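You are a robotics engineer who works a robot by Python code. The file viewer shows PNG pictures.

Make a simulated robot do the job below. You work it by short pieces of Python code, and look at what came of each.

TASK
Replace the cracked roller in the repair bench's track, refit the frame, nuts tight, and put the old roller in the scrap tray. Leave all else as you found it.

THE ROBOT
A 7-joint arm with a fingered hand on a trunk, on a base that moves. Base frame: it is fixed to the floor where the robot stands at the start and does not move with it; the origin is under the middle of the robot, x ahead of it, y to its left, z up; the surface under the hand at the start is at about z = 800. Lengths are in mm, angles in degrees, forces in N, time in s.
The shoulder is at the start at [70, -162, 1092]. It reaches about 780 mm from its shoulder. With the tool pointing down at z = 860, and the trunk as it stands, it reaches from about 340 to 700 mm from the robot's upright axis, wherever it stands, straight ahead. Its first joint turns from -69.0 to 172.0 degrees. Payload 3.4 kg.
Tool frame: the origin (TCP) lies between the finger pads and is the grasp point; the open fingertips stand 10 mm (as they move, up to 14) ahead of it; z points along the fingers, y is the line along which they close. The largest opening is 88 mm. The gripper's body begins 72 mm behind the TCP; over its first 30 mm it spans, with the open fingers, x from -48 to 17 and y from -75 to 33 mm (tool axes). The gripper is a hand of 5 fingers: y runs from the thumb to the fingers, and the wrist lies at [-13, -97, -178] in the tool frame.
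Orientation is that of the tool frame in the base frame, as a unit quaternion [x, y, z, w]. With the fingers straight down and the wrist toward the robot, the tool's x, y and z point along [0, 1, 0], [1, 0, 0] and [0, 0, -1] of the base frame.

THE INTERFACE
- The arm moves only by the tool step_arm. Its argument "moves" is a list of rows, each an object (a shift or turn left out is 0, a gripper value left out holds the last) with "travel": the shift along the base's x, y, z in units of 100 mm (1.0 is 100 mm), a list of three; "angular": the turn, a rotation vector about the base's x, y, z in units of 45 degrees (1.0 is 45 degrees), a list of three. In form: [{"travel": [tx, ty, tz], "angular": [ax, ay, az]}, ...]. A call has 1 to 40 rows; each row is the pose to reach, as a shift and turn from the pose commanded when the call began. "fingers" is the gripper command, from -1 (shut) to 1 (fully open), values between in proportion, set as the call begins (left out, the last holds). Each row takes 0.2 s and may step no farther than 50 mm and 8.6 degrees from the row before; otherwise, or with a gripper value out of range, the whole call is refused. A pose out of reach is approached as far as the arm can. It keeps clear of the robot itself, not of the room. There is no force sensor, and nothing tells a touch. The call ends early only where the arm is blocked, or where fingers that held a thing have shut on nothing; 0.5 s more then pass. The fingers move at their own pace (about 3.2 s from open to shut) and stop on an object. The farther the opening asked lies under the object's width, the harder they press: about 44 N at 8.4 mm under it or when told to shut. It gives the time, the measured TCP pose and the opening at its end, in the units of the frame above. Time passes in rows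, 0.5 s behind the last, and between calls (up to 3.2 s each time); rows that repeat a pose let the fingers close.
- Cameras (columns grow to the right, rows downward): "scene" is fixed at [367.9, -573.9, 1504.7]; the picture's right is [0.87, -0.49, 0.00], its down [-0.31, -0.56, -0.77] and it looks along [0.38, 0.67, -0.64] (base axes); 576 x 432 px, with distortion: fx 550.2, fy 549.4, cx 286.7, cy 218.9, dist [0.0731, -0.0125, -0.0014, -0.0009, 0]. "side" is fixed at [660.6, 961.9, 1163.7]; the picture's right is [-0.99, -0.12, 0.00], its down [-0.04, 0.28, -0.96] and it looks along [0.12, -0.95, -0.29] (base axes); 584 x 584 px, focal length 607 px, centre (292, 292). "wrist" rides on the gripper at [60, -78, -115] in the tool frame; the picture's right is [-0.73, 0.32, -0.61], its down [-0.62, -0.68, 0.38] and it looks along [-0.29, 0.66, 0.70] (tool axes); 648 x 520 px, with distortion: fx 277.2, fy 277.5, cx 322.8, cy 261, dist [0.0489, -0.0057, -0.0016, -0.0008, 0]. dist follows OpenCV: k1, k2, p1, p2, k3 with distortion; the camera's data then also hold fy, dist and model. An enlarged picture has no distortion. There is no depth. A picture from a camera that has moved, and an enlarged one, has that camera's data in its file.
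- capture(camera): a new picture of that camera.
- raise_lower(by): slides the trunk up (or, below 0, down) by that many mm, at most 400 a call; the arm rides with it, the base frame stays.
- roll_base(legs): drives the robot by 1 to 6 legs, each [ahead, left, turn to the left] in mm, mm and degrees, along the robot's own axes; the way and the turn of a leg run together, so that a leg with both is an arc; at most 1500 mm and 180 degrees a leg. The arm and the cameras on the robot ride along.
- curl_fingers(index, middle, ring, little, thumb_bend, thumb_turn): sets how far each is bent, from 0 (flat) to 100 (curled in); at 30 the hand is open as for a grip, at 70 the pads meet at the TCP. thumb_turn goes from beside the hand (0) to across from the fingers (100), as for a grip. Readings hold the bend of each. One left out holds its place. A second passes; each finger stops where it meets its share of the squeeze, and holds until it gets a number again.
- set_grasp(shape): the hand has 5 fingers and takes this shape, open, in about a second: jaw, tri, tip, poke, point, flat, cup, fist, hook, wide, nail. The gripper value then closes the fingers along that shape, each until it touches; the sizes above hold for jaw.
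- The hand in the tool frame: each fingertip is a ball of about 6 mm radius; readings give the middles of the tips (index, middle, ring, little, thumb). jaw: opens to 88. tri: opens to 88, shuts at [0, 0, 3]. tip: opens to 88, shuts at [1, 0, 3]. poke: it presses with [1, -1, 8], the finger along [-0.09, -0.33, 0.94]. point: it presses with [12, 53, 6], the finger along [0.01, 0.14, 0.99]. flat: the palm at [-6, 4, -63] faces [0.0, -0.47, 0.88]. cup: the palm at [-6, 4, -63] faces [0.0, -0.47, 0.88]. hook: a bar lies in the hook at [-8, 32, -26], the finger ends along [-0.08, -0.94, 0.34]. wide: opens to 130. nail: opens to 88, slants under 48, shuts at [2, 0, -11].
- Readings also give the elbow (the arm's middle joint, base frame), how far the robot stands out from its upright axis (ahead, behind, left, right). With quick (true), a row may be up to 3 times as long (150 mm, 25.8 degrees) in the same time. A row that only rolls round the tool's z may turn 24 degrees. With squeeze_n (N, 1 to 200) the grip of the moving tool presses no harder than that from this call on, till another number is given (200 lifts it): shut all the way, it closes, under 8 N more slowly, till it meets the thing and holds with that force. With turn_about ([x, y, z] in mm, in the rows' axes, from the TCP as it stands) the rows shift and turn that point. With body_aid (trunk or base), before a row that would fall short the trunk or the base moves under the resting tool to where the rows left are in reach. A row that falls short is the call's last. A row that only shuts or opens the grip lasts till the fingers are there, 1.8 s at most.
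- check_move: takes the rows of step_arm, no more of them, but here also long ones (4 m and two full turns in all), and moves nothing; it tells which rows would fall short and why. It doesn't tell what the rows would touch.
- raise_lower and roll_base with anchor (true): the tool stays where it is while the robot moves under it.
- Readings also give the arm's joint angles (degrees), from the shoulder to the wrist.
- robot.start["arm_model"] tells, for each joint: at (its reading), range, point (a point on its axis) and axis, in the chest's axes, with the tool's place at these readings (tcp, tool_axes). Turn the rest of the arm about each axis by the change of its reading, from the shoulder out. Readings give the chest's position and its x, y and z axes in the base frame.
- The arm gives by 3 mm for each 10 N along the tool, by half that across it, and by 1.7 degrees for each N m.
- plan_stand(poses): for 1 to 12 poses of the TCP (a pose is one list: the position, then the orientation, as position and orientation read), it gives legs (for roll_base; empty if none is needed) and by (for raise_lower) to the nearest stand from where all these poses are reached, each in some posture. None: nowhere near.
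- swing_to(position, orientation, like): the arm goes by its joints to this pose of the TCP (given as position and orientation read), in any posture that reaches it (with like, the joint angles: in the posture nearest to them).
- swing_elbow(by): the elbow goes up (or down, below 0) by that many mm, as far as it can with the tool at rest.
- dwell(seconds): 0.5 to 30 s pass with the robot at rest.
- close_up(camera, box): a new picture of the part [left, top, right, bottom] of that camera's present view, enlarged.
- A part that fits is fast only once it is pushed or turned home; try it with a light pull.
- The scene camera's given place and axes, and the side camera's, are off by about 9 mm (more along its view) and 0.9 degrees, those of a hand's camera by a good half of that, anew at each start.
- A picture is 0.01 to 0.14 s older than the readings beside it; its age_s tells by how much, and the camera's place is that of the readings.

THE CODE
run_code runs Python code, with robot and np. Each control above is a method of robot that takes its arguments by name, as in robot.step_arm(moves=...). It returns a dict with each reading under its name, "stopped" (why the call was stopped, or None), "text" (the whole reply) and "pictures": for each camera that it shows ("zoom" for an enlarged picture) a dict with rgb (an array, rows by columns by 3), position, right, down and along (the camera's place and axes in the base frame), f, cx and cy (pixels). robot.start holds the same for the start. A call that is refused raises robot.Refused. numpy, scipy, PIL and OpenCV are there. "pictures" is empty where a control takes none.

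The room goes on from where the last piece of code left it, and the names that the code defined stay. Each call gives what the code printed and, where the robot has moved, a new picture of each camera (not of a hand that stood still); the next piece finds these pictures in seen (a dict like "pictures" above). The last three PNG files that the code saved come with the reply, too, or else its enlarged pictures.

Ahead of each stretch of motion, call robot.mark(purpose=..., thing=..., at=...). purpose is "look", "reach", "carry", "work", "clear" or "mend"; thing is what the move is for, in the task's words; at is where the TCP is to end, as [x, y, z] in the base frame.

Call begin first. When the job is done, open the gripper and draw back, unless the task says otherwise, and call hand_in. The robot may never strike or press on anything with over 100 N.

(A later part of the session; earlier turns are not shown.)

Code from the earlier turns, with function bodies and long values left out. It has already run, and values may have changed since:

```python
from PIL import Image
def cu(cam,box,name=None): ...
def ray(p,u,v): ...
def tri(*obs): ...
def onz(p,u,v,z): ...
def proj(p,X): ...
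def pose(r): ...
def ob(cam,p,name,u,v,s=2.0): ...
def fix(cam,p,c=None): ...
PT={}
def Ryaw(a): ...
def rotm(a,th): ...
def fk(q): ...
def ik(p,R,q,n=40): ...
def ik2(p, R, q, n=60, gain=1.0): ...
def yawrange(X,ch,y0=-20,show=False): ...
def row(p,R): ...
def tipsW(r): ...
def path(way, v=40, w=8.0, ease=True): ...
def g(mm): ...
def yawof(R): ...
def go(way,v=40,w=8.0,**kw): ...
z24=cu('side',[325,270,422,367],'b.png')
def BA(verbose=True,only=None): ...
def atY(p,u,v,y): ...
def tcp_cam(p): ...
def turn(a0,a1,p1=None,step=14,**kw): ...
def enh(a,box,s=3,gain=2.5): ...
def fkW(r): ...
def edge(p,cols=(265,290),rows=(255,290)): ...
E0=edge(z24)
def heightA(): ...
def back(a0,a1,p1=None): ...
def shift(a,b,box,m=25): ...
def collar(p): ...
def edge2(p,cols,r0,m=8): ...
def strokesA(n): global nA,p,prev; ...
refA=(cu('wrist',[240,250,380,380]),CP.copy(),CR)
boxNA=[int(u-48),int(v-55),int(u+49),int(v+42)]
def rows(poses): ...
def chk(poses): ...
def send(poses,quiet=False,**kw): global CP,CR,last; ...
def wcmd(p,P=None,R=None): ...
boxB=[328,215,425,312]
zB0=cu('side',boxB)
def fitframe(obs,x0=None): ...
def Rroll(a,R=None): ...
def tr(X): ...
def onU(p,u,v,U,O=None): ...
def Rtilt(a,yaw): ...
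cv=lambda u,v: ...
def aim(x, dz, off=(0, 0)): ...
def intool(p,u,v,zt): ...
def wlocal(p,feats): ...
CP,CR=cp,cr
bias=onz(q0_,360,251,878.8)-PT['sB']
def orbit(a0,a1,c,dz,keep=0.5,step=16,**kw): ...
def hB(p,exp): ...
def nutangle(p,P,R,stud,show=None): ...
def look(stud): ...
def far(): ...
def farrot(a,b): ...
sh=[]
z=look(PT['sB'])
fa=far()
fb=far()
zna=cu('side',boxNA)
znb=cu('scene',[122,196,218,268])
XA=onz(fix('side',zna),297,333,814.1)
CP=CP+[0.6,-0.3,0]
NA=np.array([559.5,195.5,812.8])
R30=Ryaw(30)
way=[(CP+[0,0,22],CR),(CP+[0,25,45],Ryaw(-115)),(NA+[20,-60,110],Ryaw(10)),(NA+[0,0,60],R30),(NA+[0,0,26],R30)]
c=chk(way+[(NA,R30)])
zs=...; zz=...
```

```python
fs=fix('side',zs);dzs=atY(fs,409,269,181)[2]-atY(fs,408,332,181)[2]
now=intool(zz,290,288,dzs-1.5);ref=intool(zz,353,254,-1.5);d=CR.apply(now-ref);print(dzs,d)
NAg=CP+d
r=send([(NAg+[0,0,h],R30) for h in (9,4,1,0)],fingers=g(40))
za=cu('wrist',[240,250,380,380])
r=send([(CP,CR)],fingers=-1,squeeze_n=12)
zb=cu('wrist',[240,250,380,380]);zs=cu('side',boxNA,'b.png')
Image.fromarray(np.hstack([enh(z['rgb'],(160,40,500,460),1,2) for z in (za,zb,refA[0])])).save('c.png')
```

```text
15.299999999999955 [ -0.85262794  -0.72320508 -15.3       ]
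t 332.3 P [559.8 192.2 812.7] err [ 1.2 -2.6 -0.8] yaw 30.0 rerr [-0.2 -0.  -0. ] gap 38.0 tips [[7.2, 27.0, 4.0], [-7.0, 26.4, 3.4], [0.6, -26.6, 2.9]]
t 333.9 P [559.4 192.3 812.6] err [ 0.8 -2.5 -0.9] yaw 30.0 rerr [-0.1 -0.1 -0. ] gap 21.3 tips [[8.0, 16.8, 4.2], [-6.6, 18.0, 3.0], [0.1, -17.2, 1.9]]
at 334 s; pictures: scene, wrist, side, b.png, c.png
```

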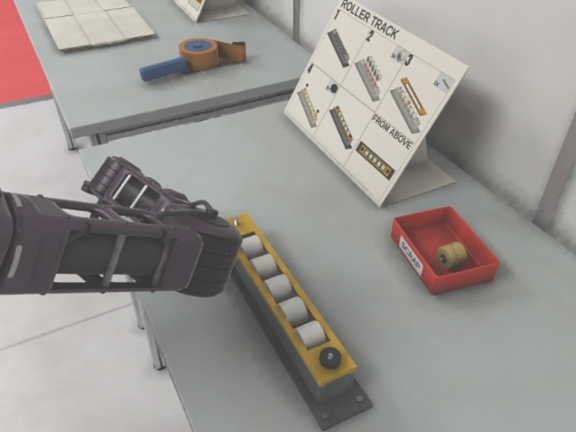

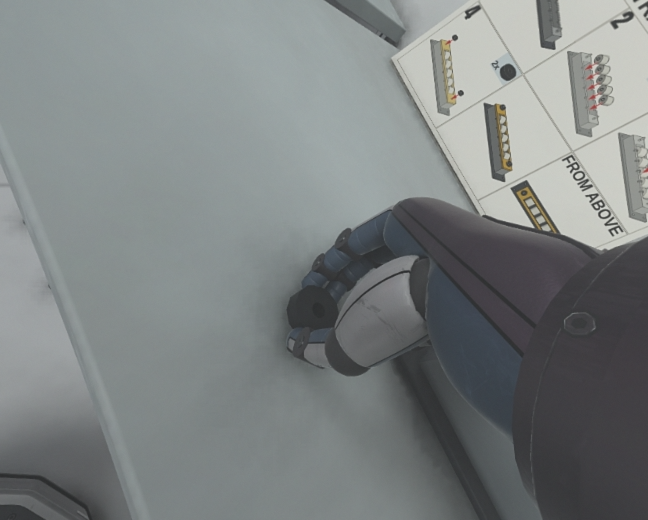

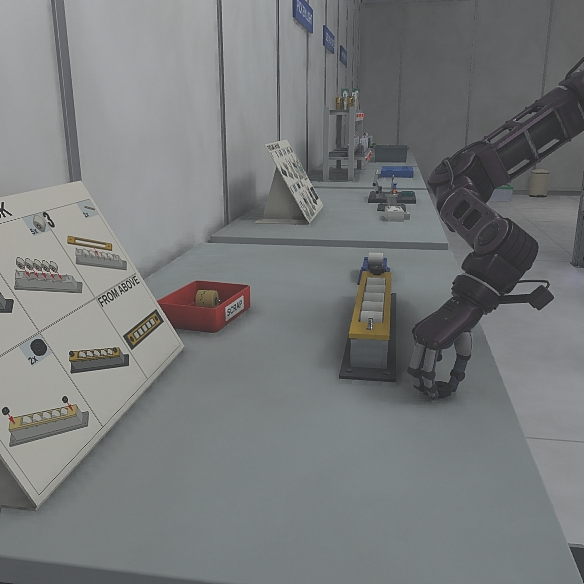

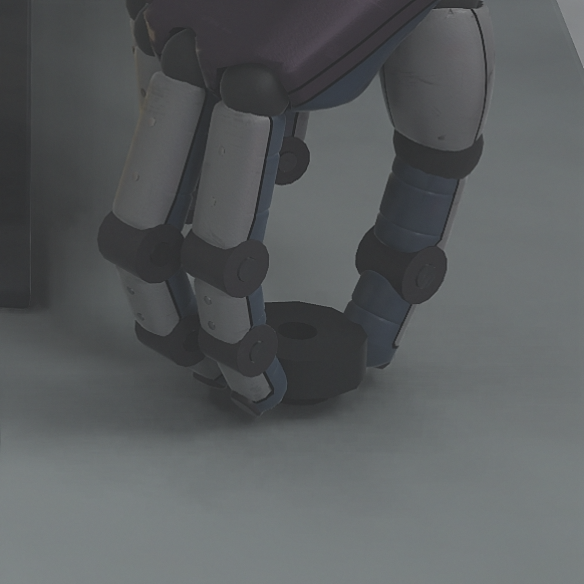

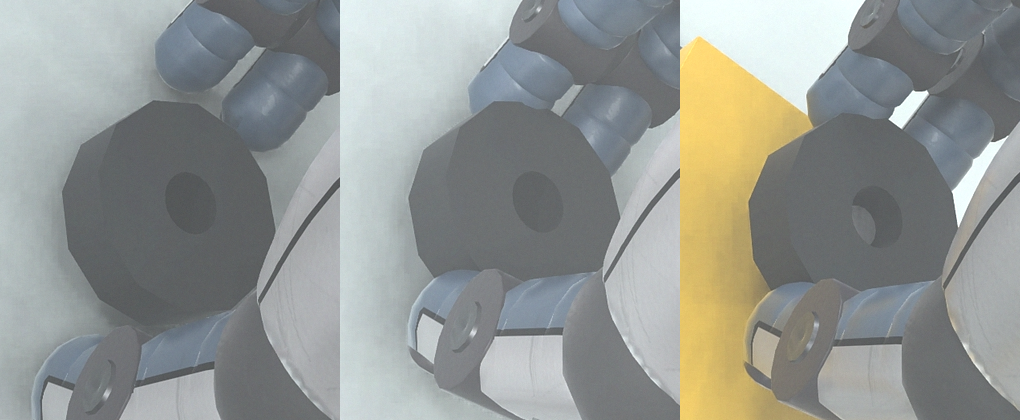

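```python
robot.mark(purpose='carry',thing='left nut of the frame',at=[653.5,102.3,876])
Ah=np.array([652.8,102.3,891.0]);R40=Ryaw(40)
ps=path([(CP+[0,0,25],CR),(CP+[15,-15,85],Ryaw(34)),(Ah+[-20,20,16],R40),(Ah+[-2,2,9],R40)],v=30)+[(Ah+[0,0,4],R40),(Ah,R40)]
r=send(ps);print(r['joint angles'])
boxA=[325,270,422,367]
zw=cu('wrist',[185,230,385,440],'a.png');zs=cu('side',boxA);Image.fromarray(enh(zs['rgb'],(180,180,380,380),3.5,2)).save('b.png');Image.fromarray(enh(zw['rgb'],(270,120,470,280),4,2.5)).save('c.png')
```

```text
t 336.4 P [653.4 103.3 888.6] err [ 0.6  1.  -2.4] yaw 39.8 rerr [ 0.   0.  -0.2] gap 21.3 tips [[6.9, 17.2, 4.0], [-6.6, 18.0, 3.0], [0.1, -17.2, 1.9]]
[79.0, 14.5, -107.5, 99.9, -140.0, 51.9, -113.6]
at 336 s; pictures: scene, wrist, side, a.png, b.png, c.png
```

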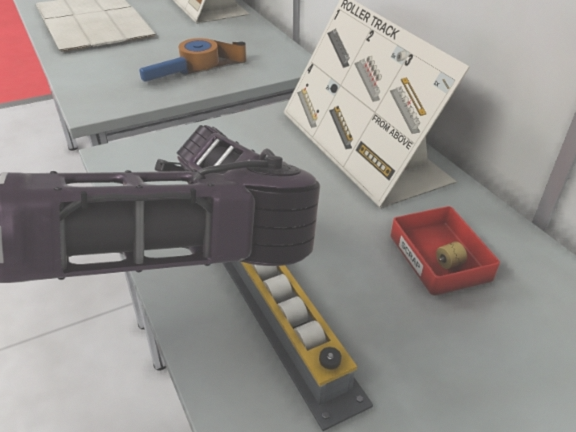

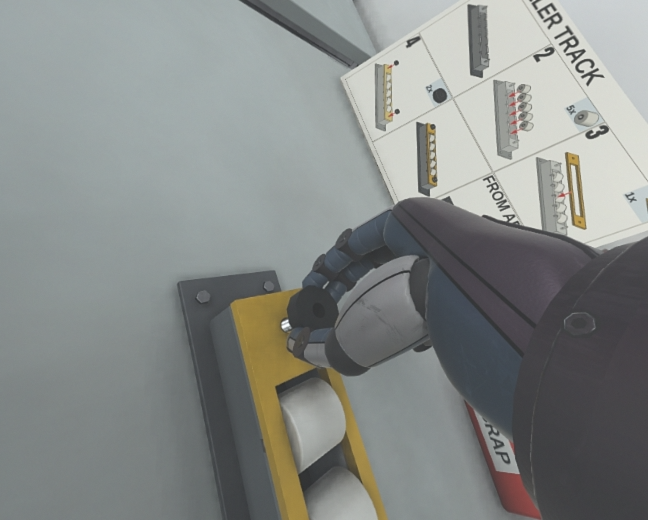

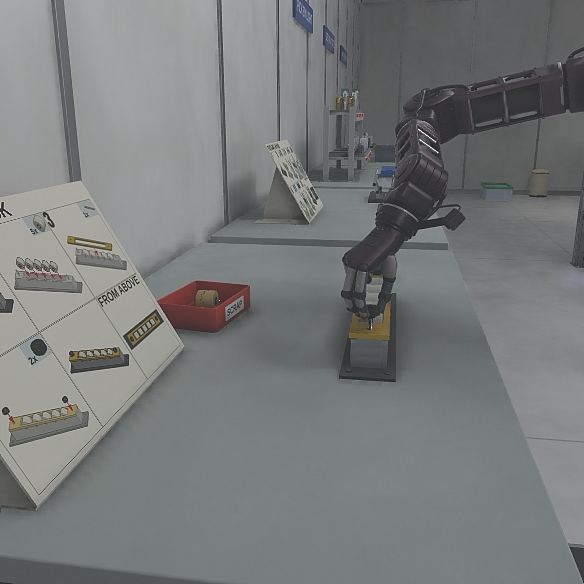

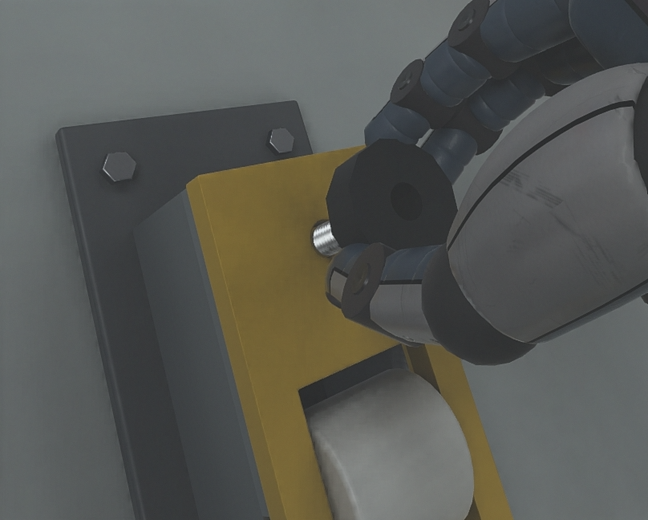

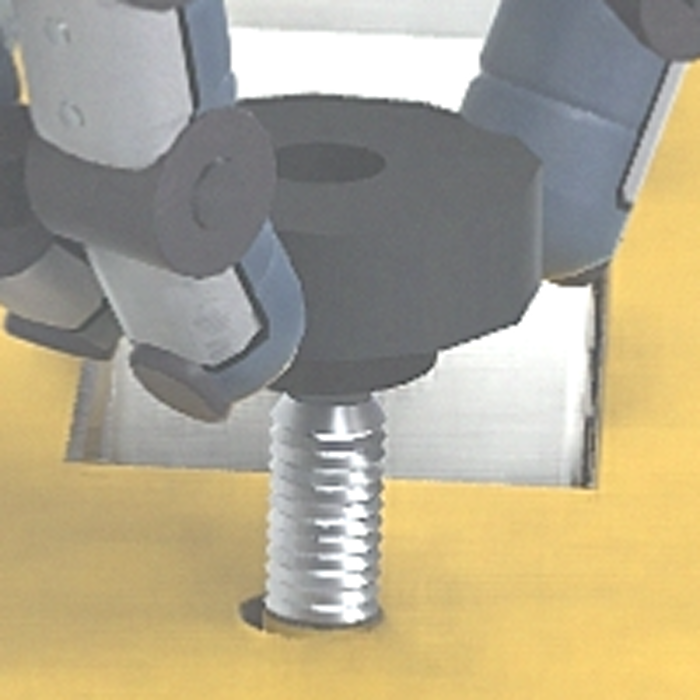

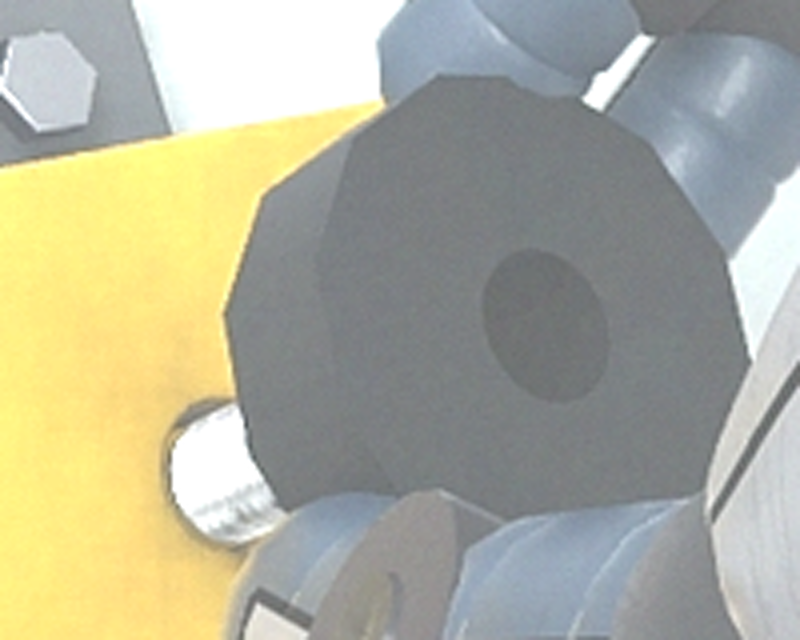

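```python
q=wlocal(zw,[(PT['bA-'],120,166),(PT['bA+'],282,140),(np.r_[PT['sA'][:2],857.7],326,239),(PT['wA-']+[1.2,0,0],298,389),(PT['cA-']+[1.2,0,0],197,175)])
X,e=tri((q,270+545/4,120+325/4),(fix('side',zs),180+320/3.5,180+162/3.5));print(X,e,X-PT['sA'])
off=(X-PT['sA']-bias)*[1,1,0];down=X[2]-(871.9+5.0);print(off,down)
assert np.abs(off).max()<3
P_=CP-0.9*off
r=send([(P_-[0,0,h],CR) for h in (0.5,1.5)])
zw=cu('wrist',[185,230,385,440],'a.png');zs=cu('side',boxA);Image.fromarray(enh(zs['rgb'],(180,180,380,380),3.5,2)).save('b.png');Image.fromarray(enh(zw['rgb'],(270,120,470,280),4,2.5)).save('c.png')
```

```text
cam shift [ 0.3 -0.2 -3.2] res [-1.3 -0.8 -0.6 -0.  -1.8 -0.1  0.8 -0.2  2.3  1. ]
[654.7 102.9 891.1] [0.0, 0.0] [ 1.12457597  0.31060595 17.03590654]
[1.22461629 0.72936202 0.        ] 14.200000000000045
t 337.2 P [651.5 101.1 887.6] err [-0.2 -0.5 -1.9] yaw 39.8 rerr [ 0.   0.  -0.2] gap 21.8 tips [[6.9, 17.2, 4.0], [-8.1, 18.0, 3.2], [2.4, -17.3, 1.7]]
at 337 s; pictures: scene, wrist, side, a.png, b.png, c.png
```

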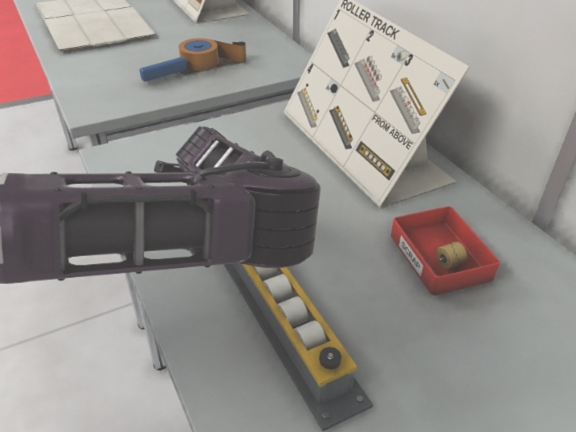

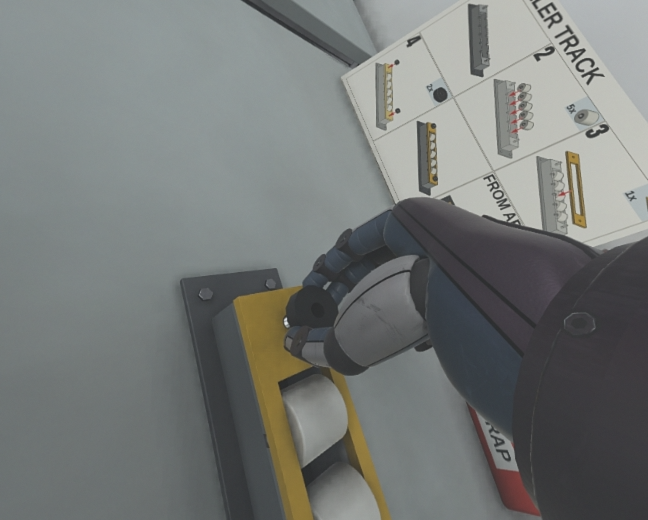

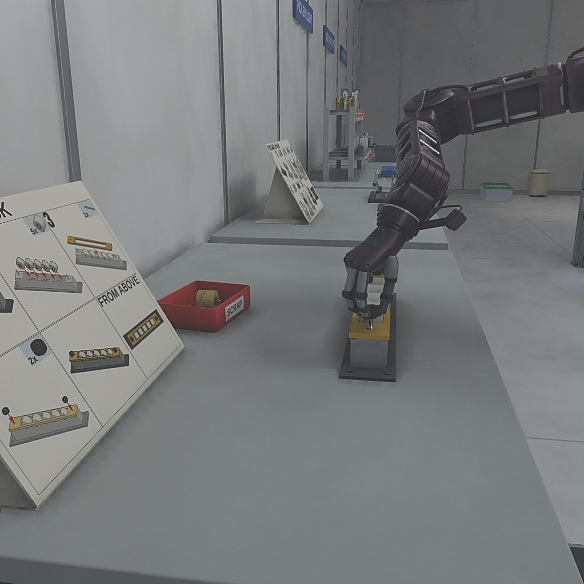

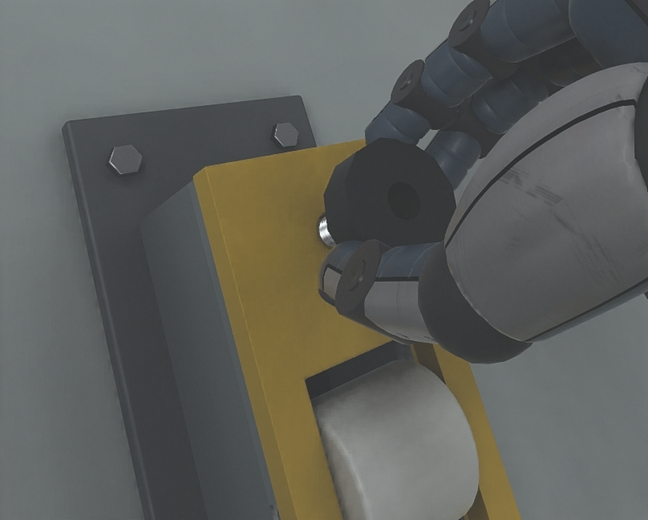

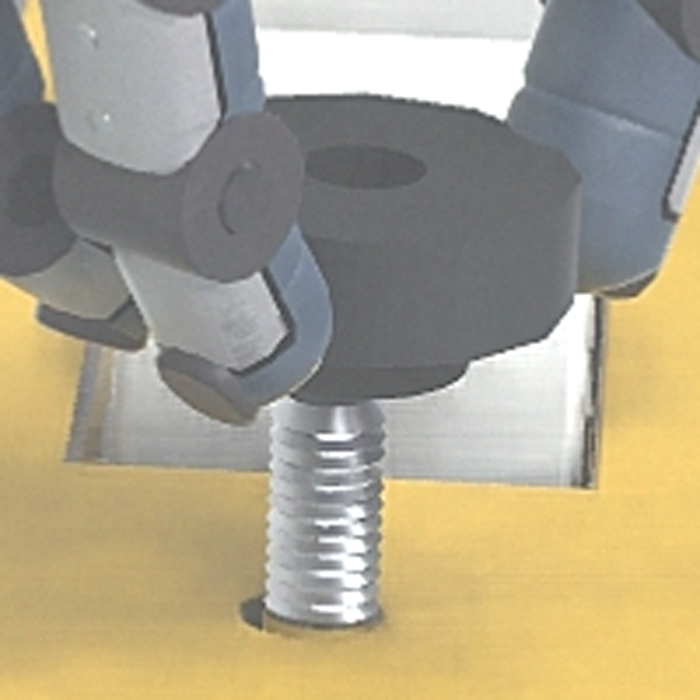

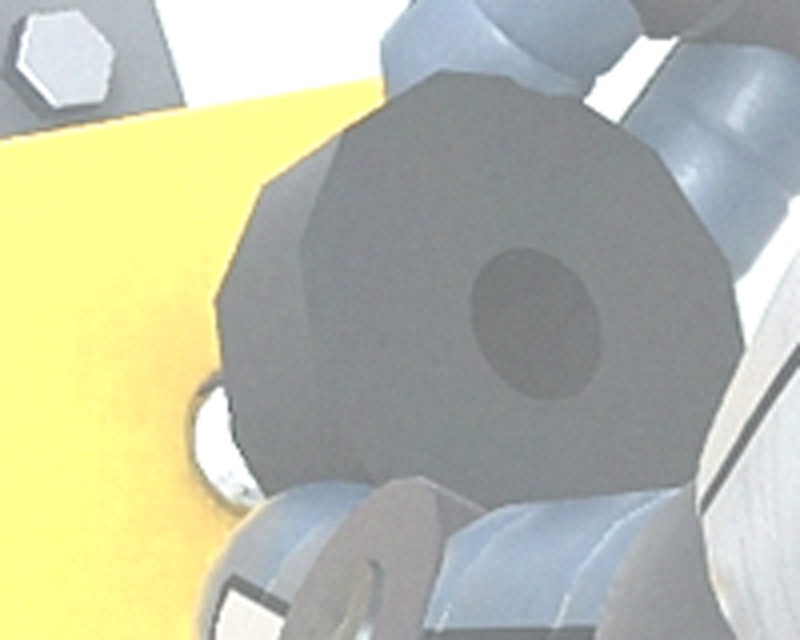

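```python
q=wlocal(zw,[(PT['bA-'],126,159),(PT['bA+'],287,133),(PT['wA-']+[1.2,0,0],305,378),(PT['cA-']+[1.2,0,0],205,167)])
X,e=tri((q,270+535/4,120+324/4),(fix('side',zs),180+364/3.5,180+167/3.5));print(X,e,X-PT['sA'])
off=(X-PT['sA']-bias)*[1,1,0];print(off)
r=send([(CP-0.55*off,CR)]*2)
zw=cu('wrist',[185,230,385,440],'a.png');zs=cu('side',boxA);Image.fromarray(enh(zs['rgb'],(180,180,380,380),3.5,2)).save('b.png');Image.fromarray(enh(zw['rgb'],(270,120,470,280),4,2.5)).save('c.png')
```

```text
cam shift [-0.7 -1.2 -2.2] res [-1.  -0.8 -1.3  1.2  0.2 -0.2  1.4  0.2]
[651.8 101.5 890.6] [0.2, 0.2] [-1.77542403 -1.08939405 16.53590654]
[-1.67538371 -0.67063798  0.        ]
t 337.6 P [653.6 100.7 889.5] err [ 1.  -1.3  0. ] yaw 39.8 rerr [ 0.   0.  -0.2] gap 20.4 tips [[6.9, 17.2, 4.0], [-8.1, 18.0, 3.2], [1.3, -17.2, 3.4]]
at 338 s; pictures: scene, wrist, side, a.png, b.png, c.png
```

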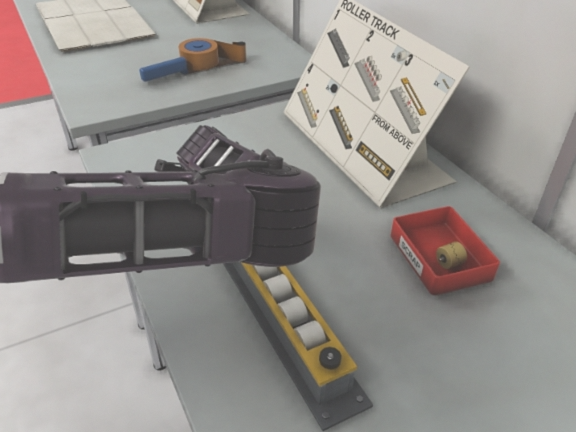

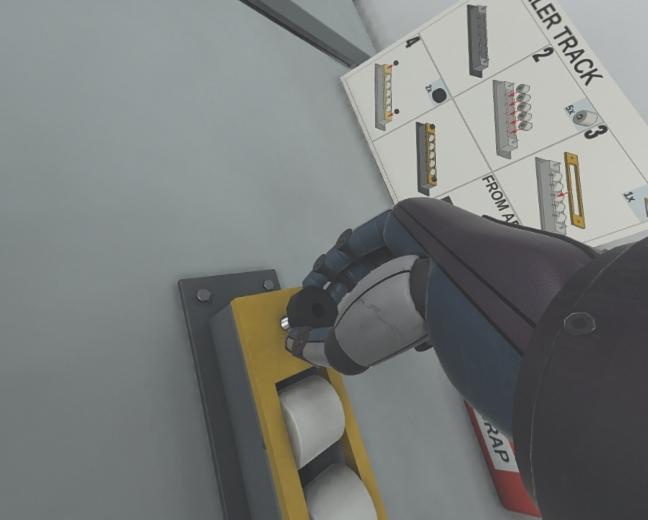

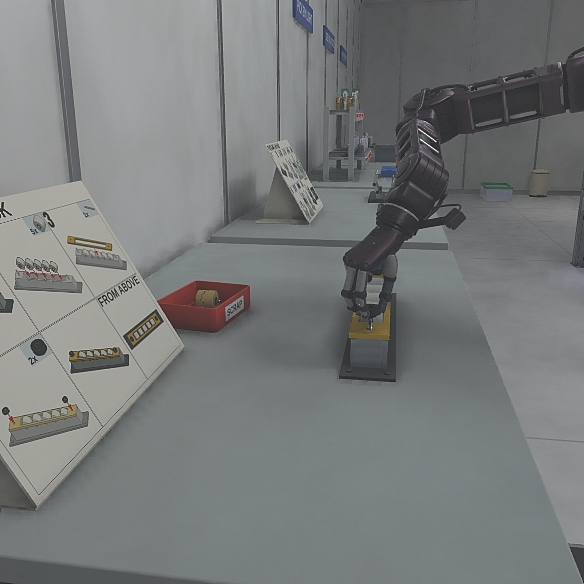

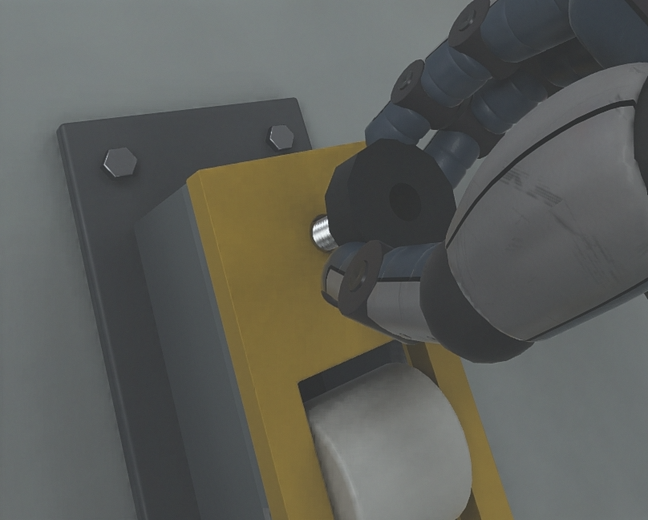

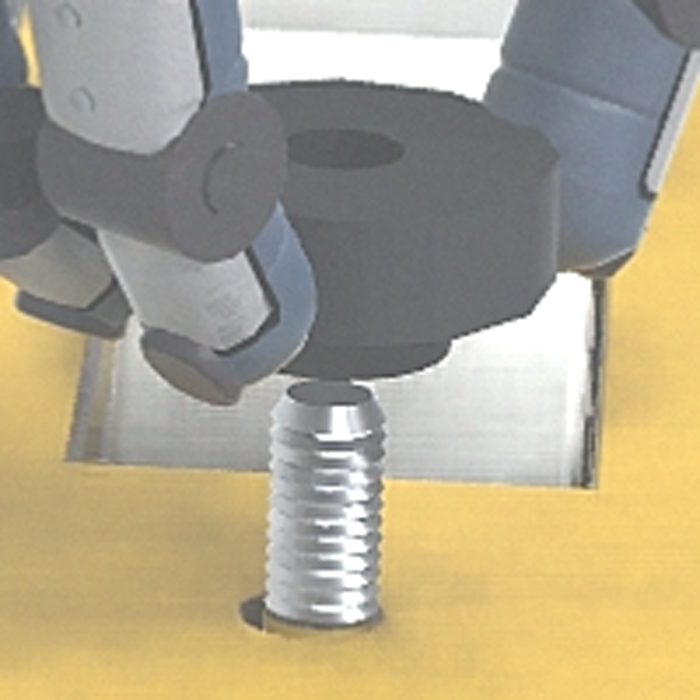

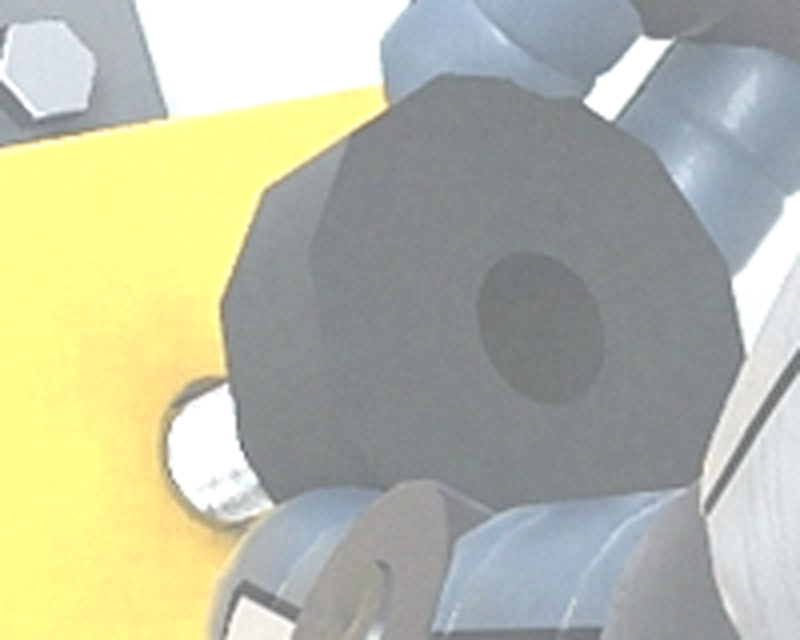

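```python
q=wlocal(zw,[(PT['bA-'],121,162),(PT['bA+'],282,137),(np.r_[PT['sA'][:2],857.7],325,233.5),(PT['wA-']+[1.2,0,0],298,381),(PT['cA-']+[1.2,0,0],198,171)])
X,e=tri((q,270+541/4,120+328/4),(fix('side',zs),180+342/3.5,180+149/3.5));print(X,e,X-PT['sA'])
off=(X-PT['sA']-bias)*[1,1,0];down=X[2]-(871.9+5.0);print(off,down)
assert np.abs(off).max()<1.6
P_=CP-0.5*off
r=send([(P_-[0,0,h],CR) for h in (1,2.5,4,5.5,7.5,10,12,down)])
zw=cu('wrist',[240,250,380,380],'a.png');zs=cu('side',boxA);Image.fromarray(enh(zs['rgb'],(180,180,380,380),3.5,2)).save('b.png')
```

```text
cam shift [-0.6 -1.3 -0.6] res [-1.  -0.6 -0.7 -0.1 -1.4  0.2  0.4  0.3  2.1  0.1]
[653.4 101.5 891.8] [0.2, 0.2] [-0.17542403 -1.08939405 17.73590654]
[-0.07538371 -0.67063798  0.        ] 14.899999999999977
t 339.6 P [652.2 102.6 874.6] err [-0.5  0.3  0. ] yaw 39.8 rerr [-0.  -0.1 -0.2] gap 20.2 tips [[7.2, 16.5, 3.0], [-8.1, 18.0, 3.2], [0.1, -17.8, 3.8]]
at 340 s; pictures: scene, wrist, side, a.png, b.png
```

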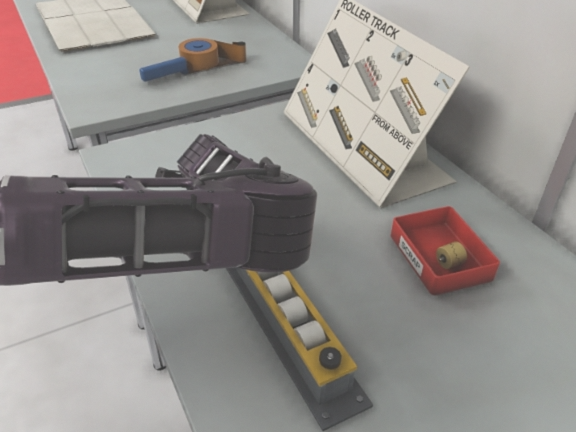

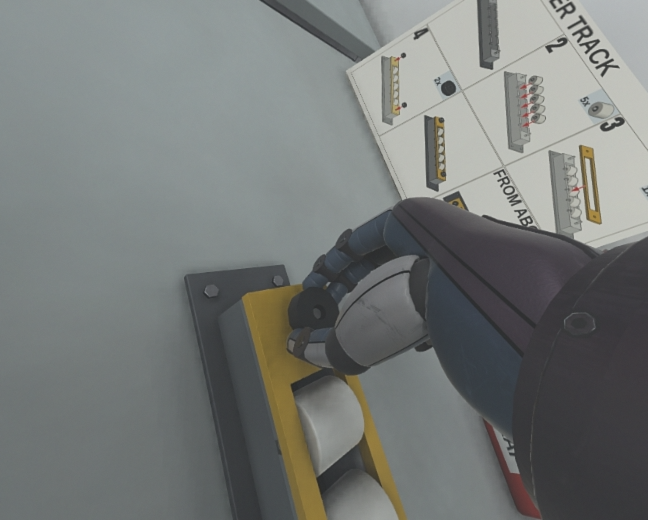

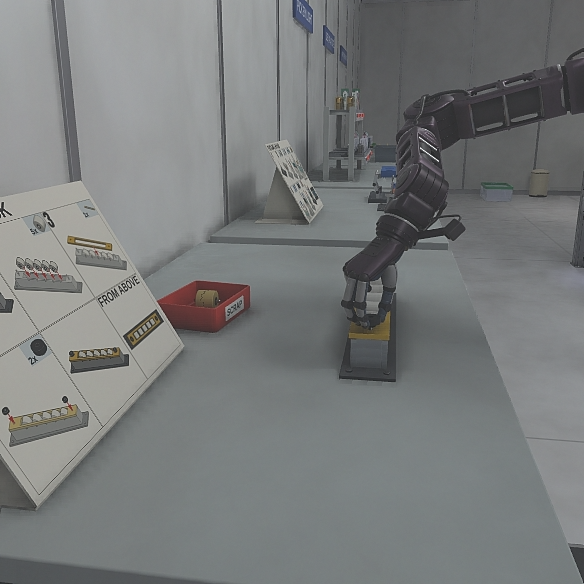

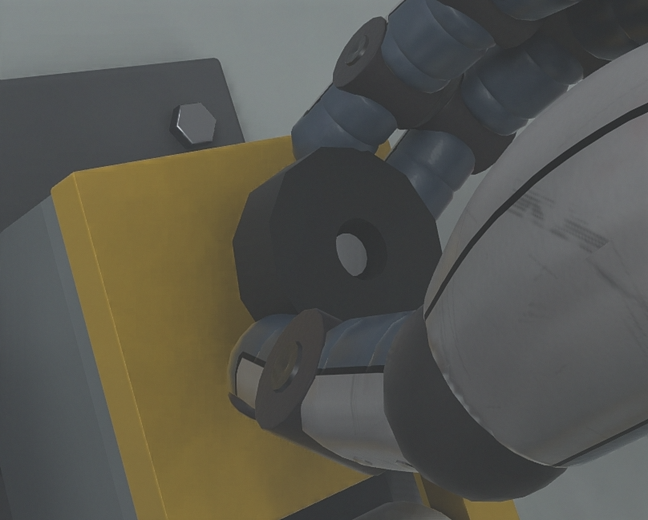

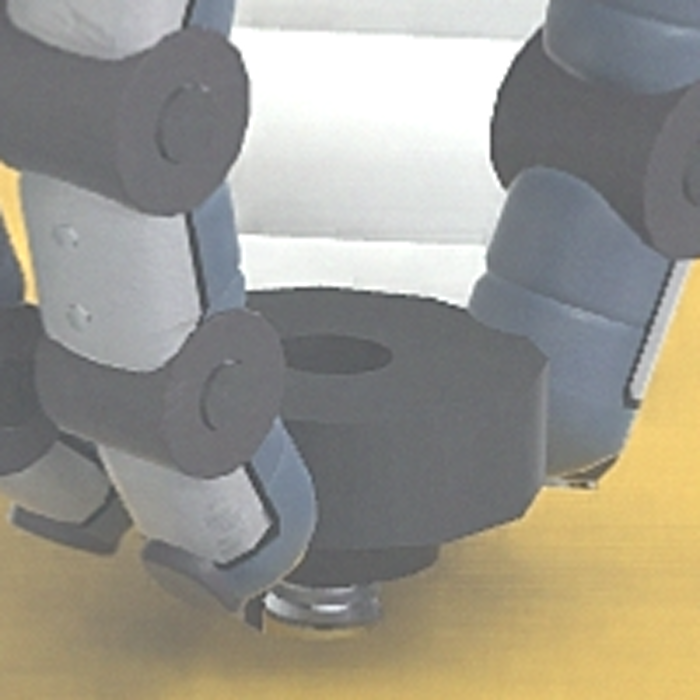

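```python
def hA(exp):
    p=cu('side',boxA);return (E0-edge2(p,(268,292),E0-exp/.257,6))*.257
h0=hA(5);print(h0,CP)
Ac=np.array([653.5,102.6,0]);zA5=CP[2]
c=chk([(Ac+[0,0,zA5],Ryaw(a)) for a in (10,-20,-50,0,40,85,40,0,-50)]);print(c);assert c.startswith('every')
robot.mark(purpose='work',thing='left nut of the frame',at=[653.5,102.3,871])
r=orbit(40,-50,Ac,-0.8,keep=0.3)
h1=hA(h0-0.3);print('h',h1,r['joint angles'])
for k in range(3):
    if not 0.12<h0-h1<0.75: break
    h0=h1
    back(-50,85,p1=Ac+[0,0,zA5+1.0-5+h0])
    send([(CP,CR)],fingers=-1,squeeze_n=12,quiet=True)
    r=turn(85,-50,p1=CP+[0,0,-0.6],step=21,quiet=True)
    h1=hA(h0-0.46);print('h',round(h1,2),r['position'],r['finger_gap'])
zw=cu('wrist',[240,250,380,380],'a.png');zs=cu('side',boxA);Image.fromarray(enh(zs['rgb'],(180,200,380,400),3.5,2)).save('b.png')
```

```text
4.896777566260874 [652.65699823 102.34774406 874.6       ]
every row is in reach
t 341.3 P [653.4 104.2 873.8] err [-0.   1.3 -0. ] yaw -49.8 rerr [ 0.1 -0.2  0.2] gap 21.0 tips [[7.4, 16.8, 3.0], [-7.0, 18.3, 3.0], [0.1, -17.8, 3.8]]
h 4.5813309493291605 [91.6, -20.1, -130.8, 72.9, -98.9, 80.8, -33.0]
h 4.14 [655.0, 103.5, 873.2] 20.1
h 3.63 [654.5, 102.0, 873.3] 19.3
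h 3.2 [654.4, 101.5, 872.9] 20.3
at 366 s; pictures: scene, wrist, side, a.png, b.png
```

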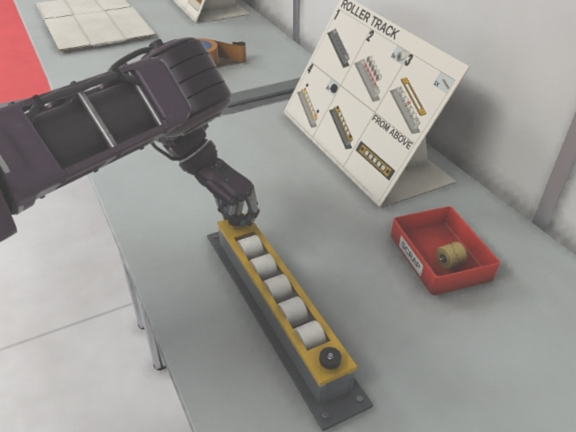

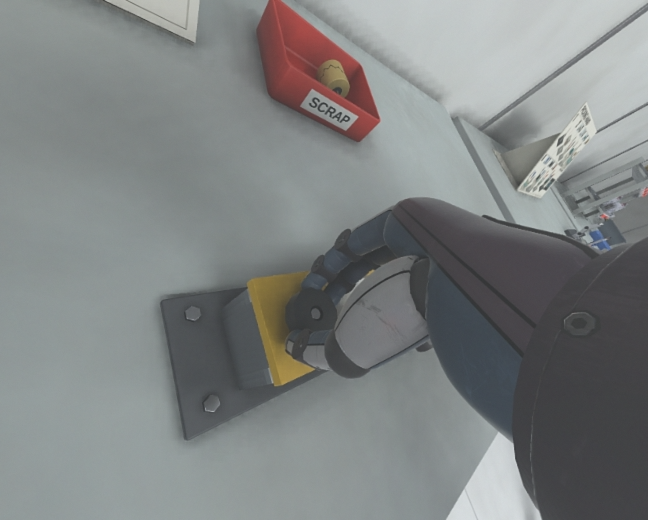

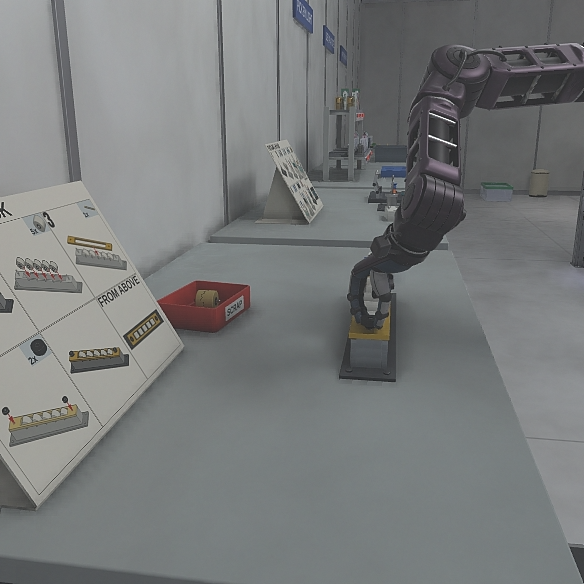

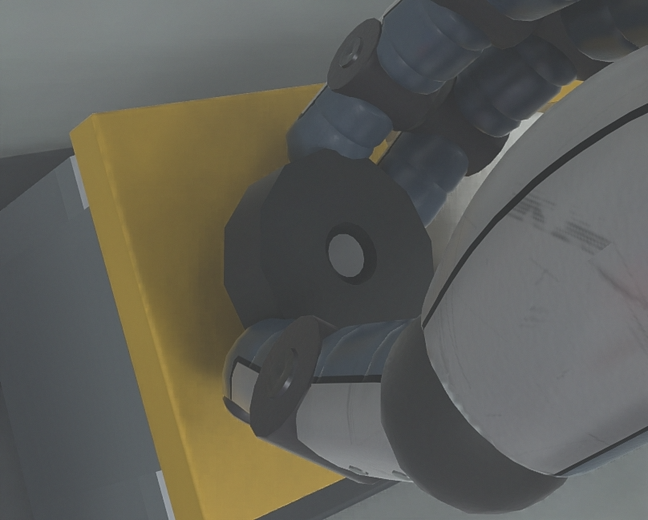

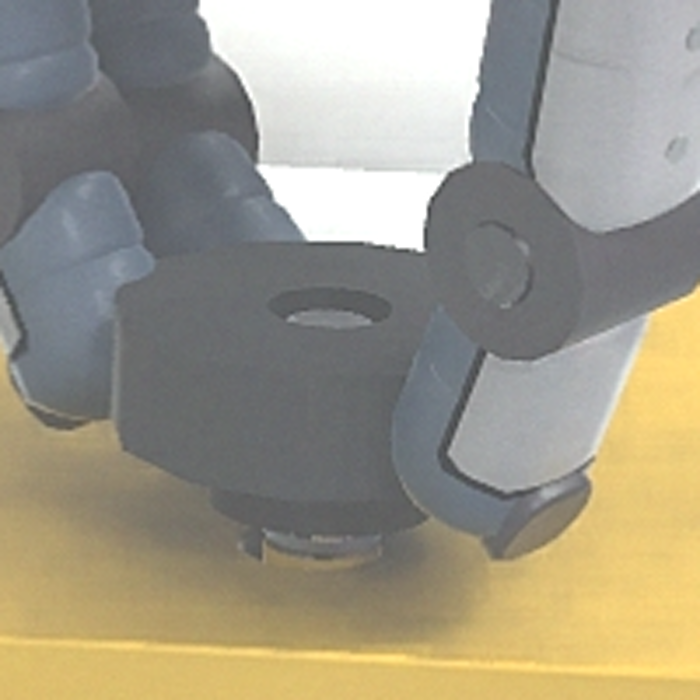

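```python
Ac=np.array([653.0,102.6,0])
for k in range(8):
    if not 0.2<h0-h1<0.75 or h1<0.3: break
    h0=h1
    back(-50,85,p1=Ac+[0,0,zA5+1.2-5+h0])
    send([(CP,CR)],fingers=-1,squeeze_n=12,quiet=True)
    r=turn(85,-50,p1=CP+[0,0,-0.5],step=21,quiet=True)
    h1=hA(h0-0.46);print('h',round(h1,2),r['position'],r['finger_gap'])
sh=[];look(PT['sA'])
zw=cu('wrist',[240,250,380,380],'a.png');zs=cu('side',boxA);Image.fromarray(np.hstack([enh(z['rgb'],(190,260,350,390)) for z in (z24,zs)])).save('b.png')
```

```text
h 2.7 [654.8, 101.6, 872.6] 19.7
h 2.34 [652.6, 102.6, 871.3] 21.4
h 1.8 [655.4, 104.0, 871.0] 19.8
h 1.37 [654.1, 103.1, 871.8] 22.6
h 0.85 [653.9, 102.4, 871.2] 20.6
h 0.41 [654.3, 101.6, 870.5] 22.1
h -0.1 [653.9, 101.8, 870.4] 21.9
  hand yaw -50 nut angle (np.float64(5.2), array([-0. , -2.6, 15.1]), np.float64(0.21))
at 419 s; pictures: scene, wrist, side, a.png, b.png
```

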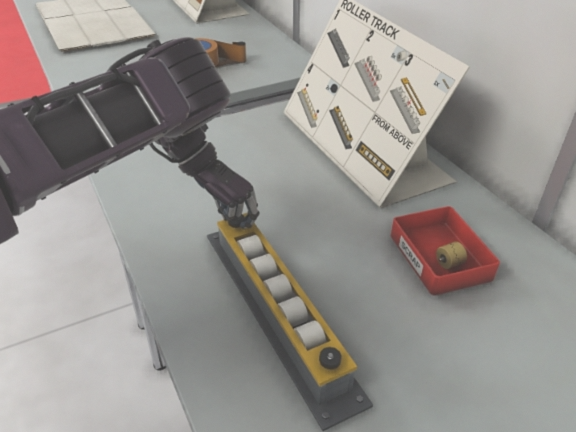

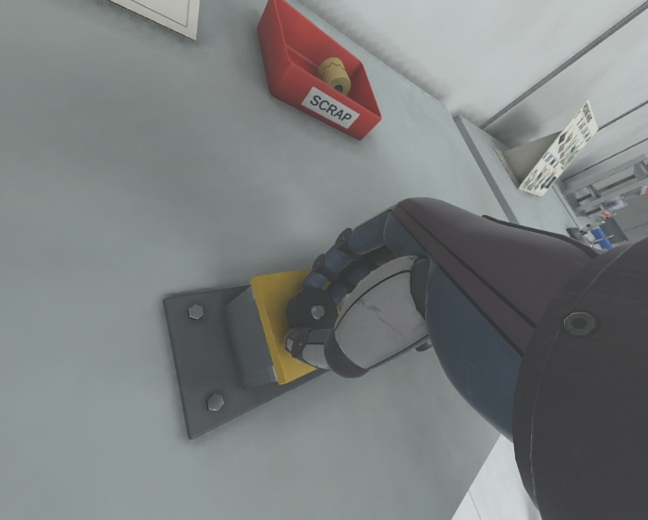

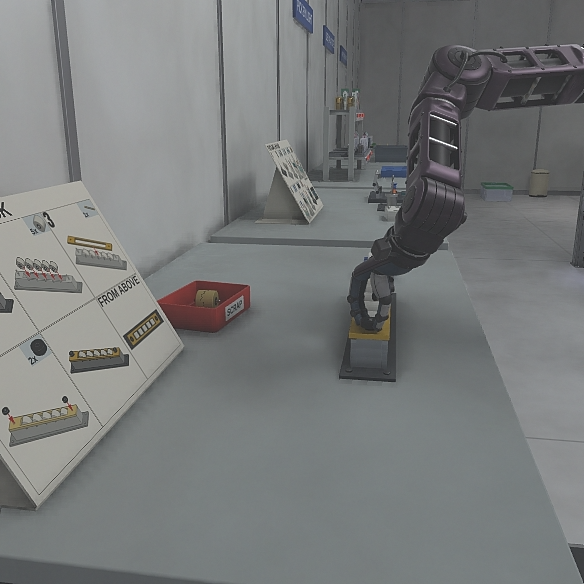

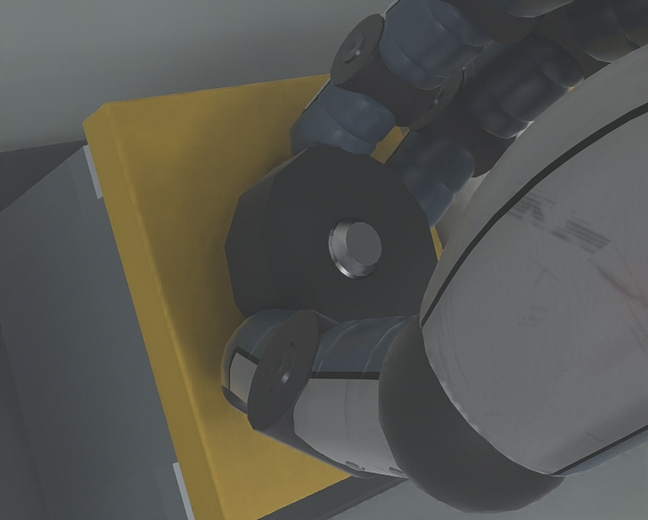

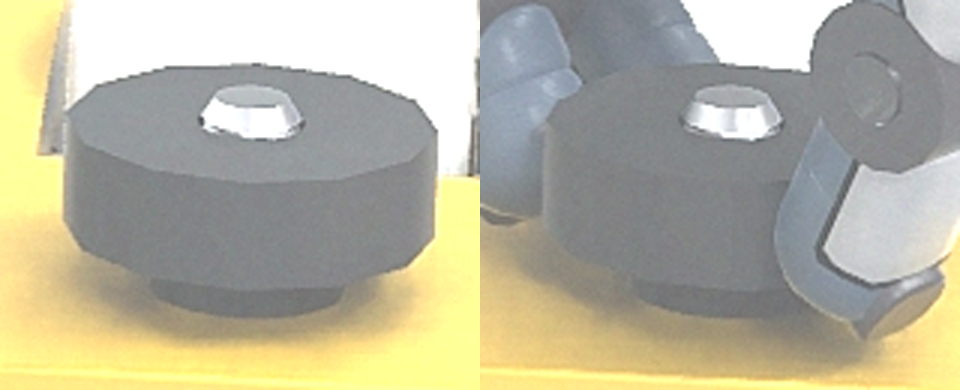

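```python
r=back(-50,65,p1=Ac+[0,0,870.9]);b0=yawof(pose(r)[1])-65;print('baseline',b0)
sh=[];look(PT['sA'])
send([(CP,CR)],fingers=-1,squeeze_n=30);look(PT['sA'])
r=turn(65,20,step=7);look(PT['sA'])
Image.fromarray(np.hstack(sh)).save('a.png')
```

```text
baseline -0.06991189591632008
  hand yaw 65 nut angle (np.float64(4.6), array([ 0.9, -0. , 15. ]), np.float64(0.35))
t 423.6 P [654.5 102.7 870.1] err [ 1.5  0.1 -0.8] yaw 64.8 rerr [ 0.2 -0.  -0.2] gap 19.6 tips [[7.6, 16.6, 3.1], [-6.5, 15.4, 2.5], [-0.6, -17.4, 1.9]]
  hand yaw 65 nut angle (np.float64(6.7), array([ 0.2,  1.4, 15.1]), np.float64(0.24))
t 425.9 P [654.4  99.5 870.6] err [ 1.4 -3.1 -0.3] yaw 19.6 rerr [ 0.2 -0.1 -0.4] gap 13.7 tips [[14.3, 11.2, 2.9], [-2.5, 15.3, 2.9], [-6.2, -15.3, 1.1]]
  hand yaw 20 nut angle (np.float64(19.0), array([-0. ,  2.2, 15.2]), np.float64(0.36))
at 426 s; pictures: scene, wrist, side, a.png
```

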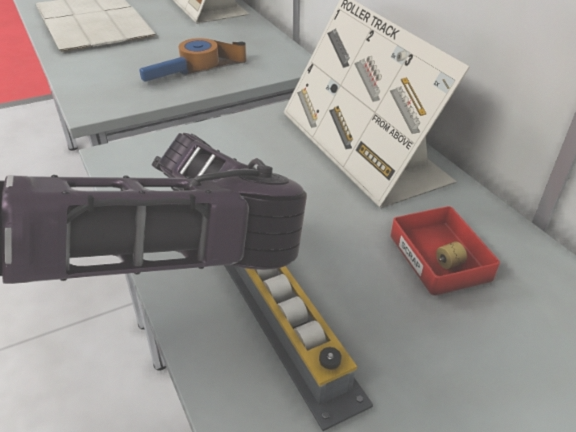

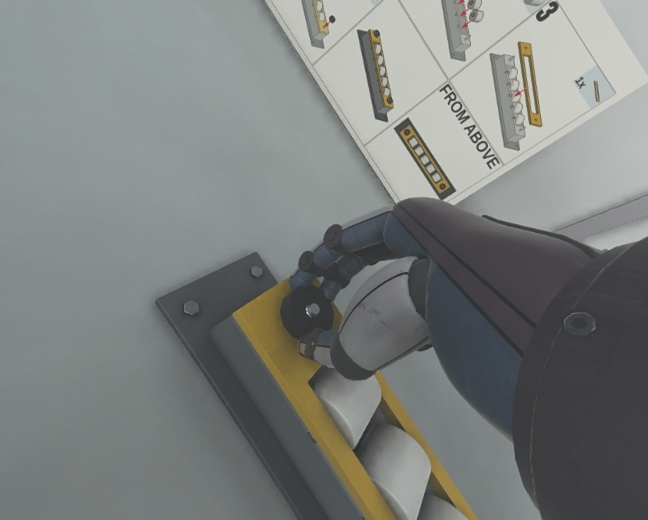

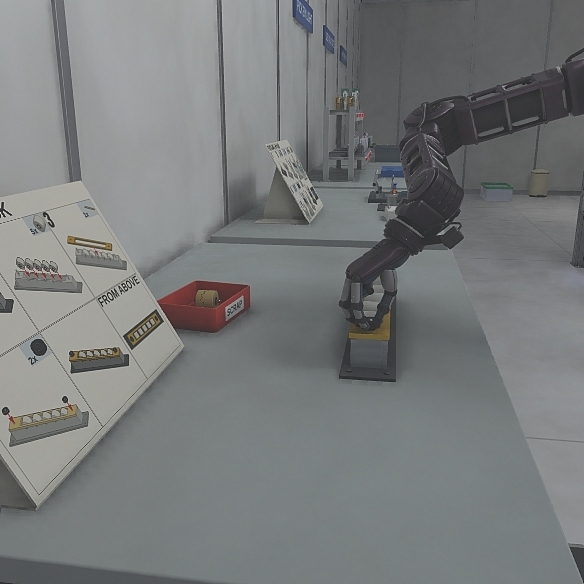

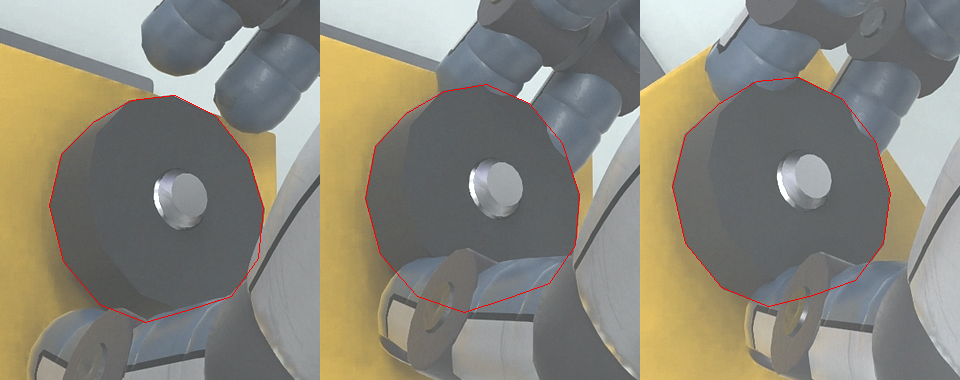

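```python
sh=[]
r=turn(20,2,step=5);look(PT['sA'])
Image.fromarray(np.hstack(sh)).save('a.png');zs=cu('side',boxA,'b.png')
```

```text
t 427.4 P [653.2  98.3 870.1] err [ 0.2 -4.3 -0.8] yaw 1.6 rerr [-0.2 -0.4 -0.4] gap 14.9 tips [[10.5, 15.4, 4.6], [-7.3, 14.1, 3.2], [0.9, -16.1, 2.1]]
  hand yaw 2 nut angle (np.float64(10.0), array([ 1.4,  3.3, 15.1]), np.float64(0.3))
at 427 s; pictures: scene, wrist, side, a.png, b.png
```

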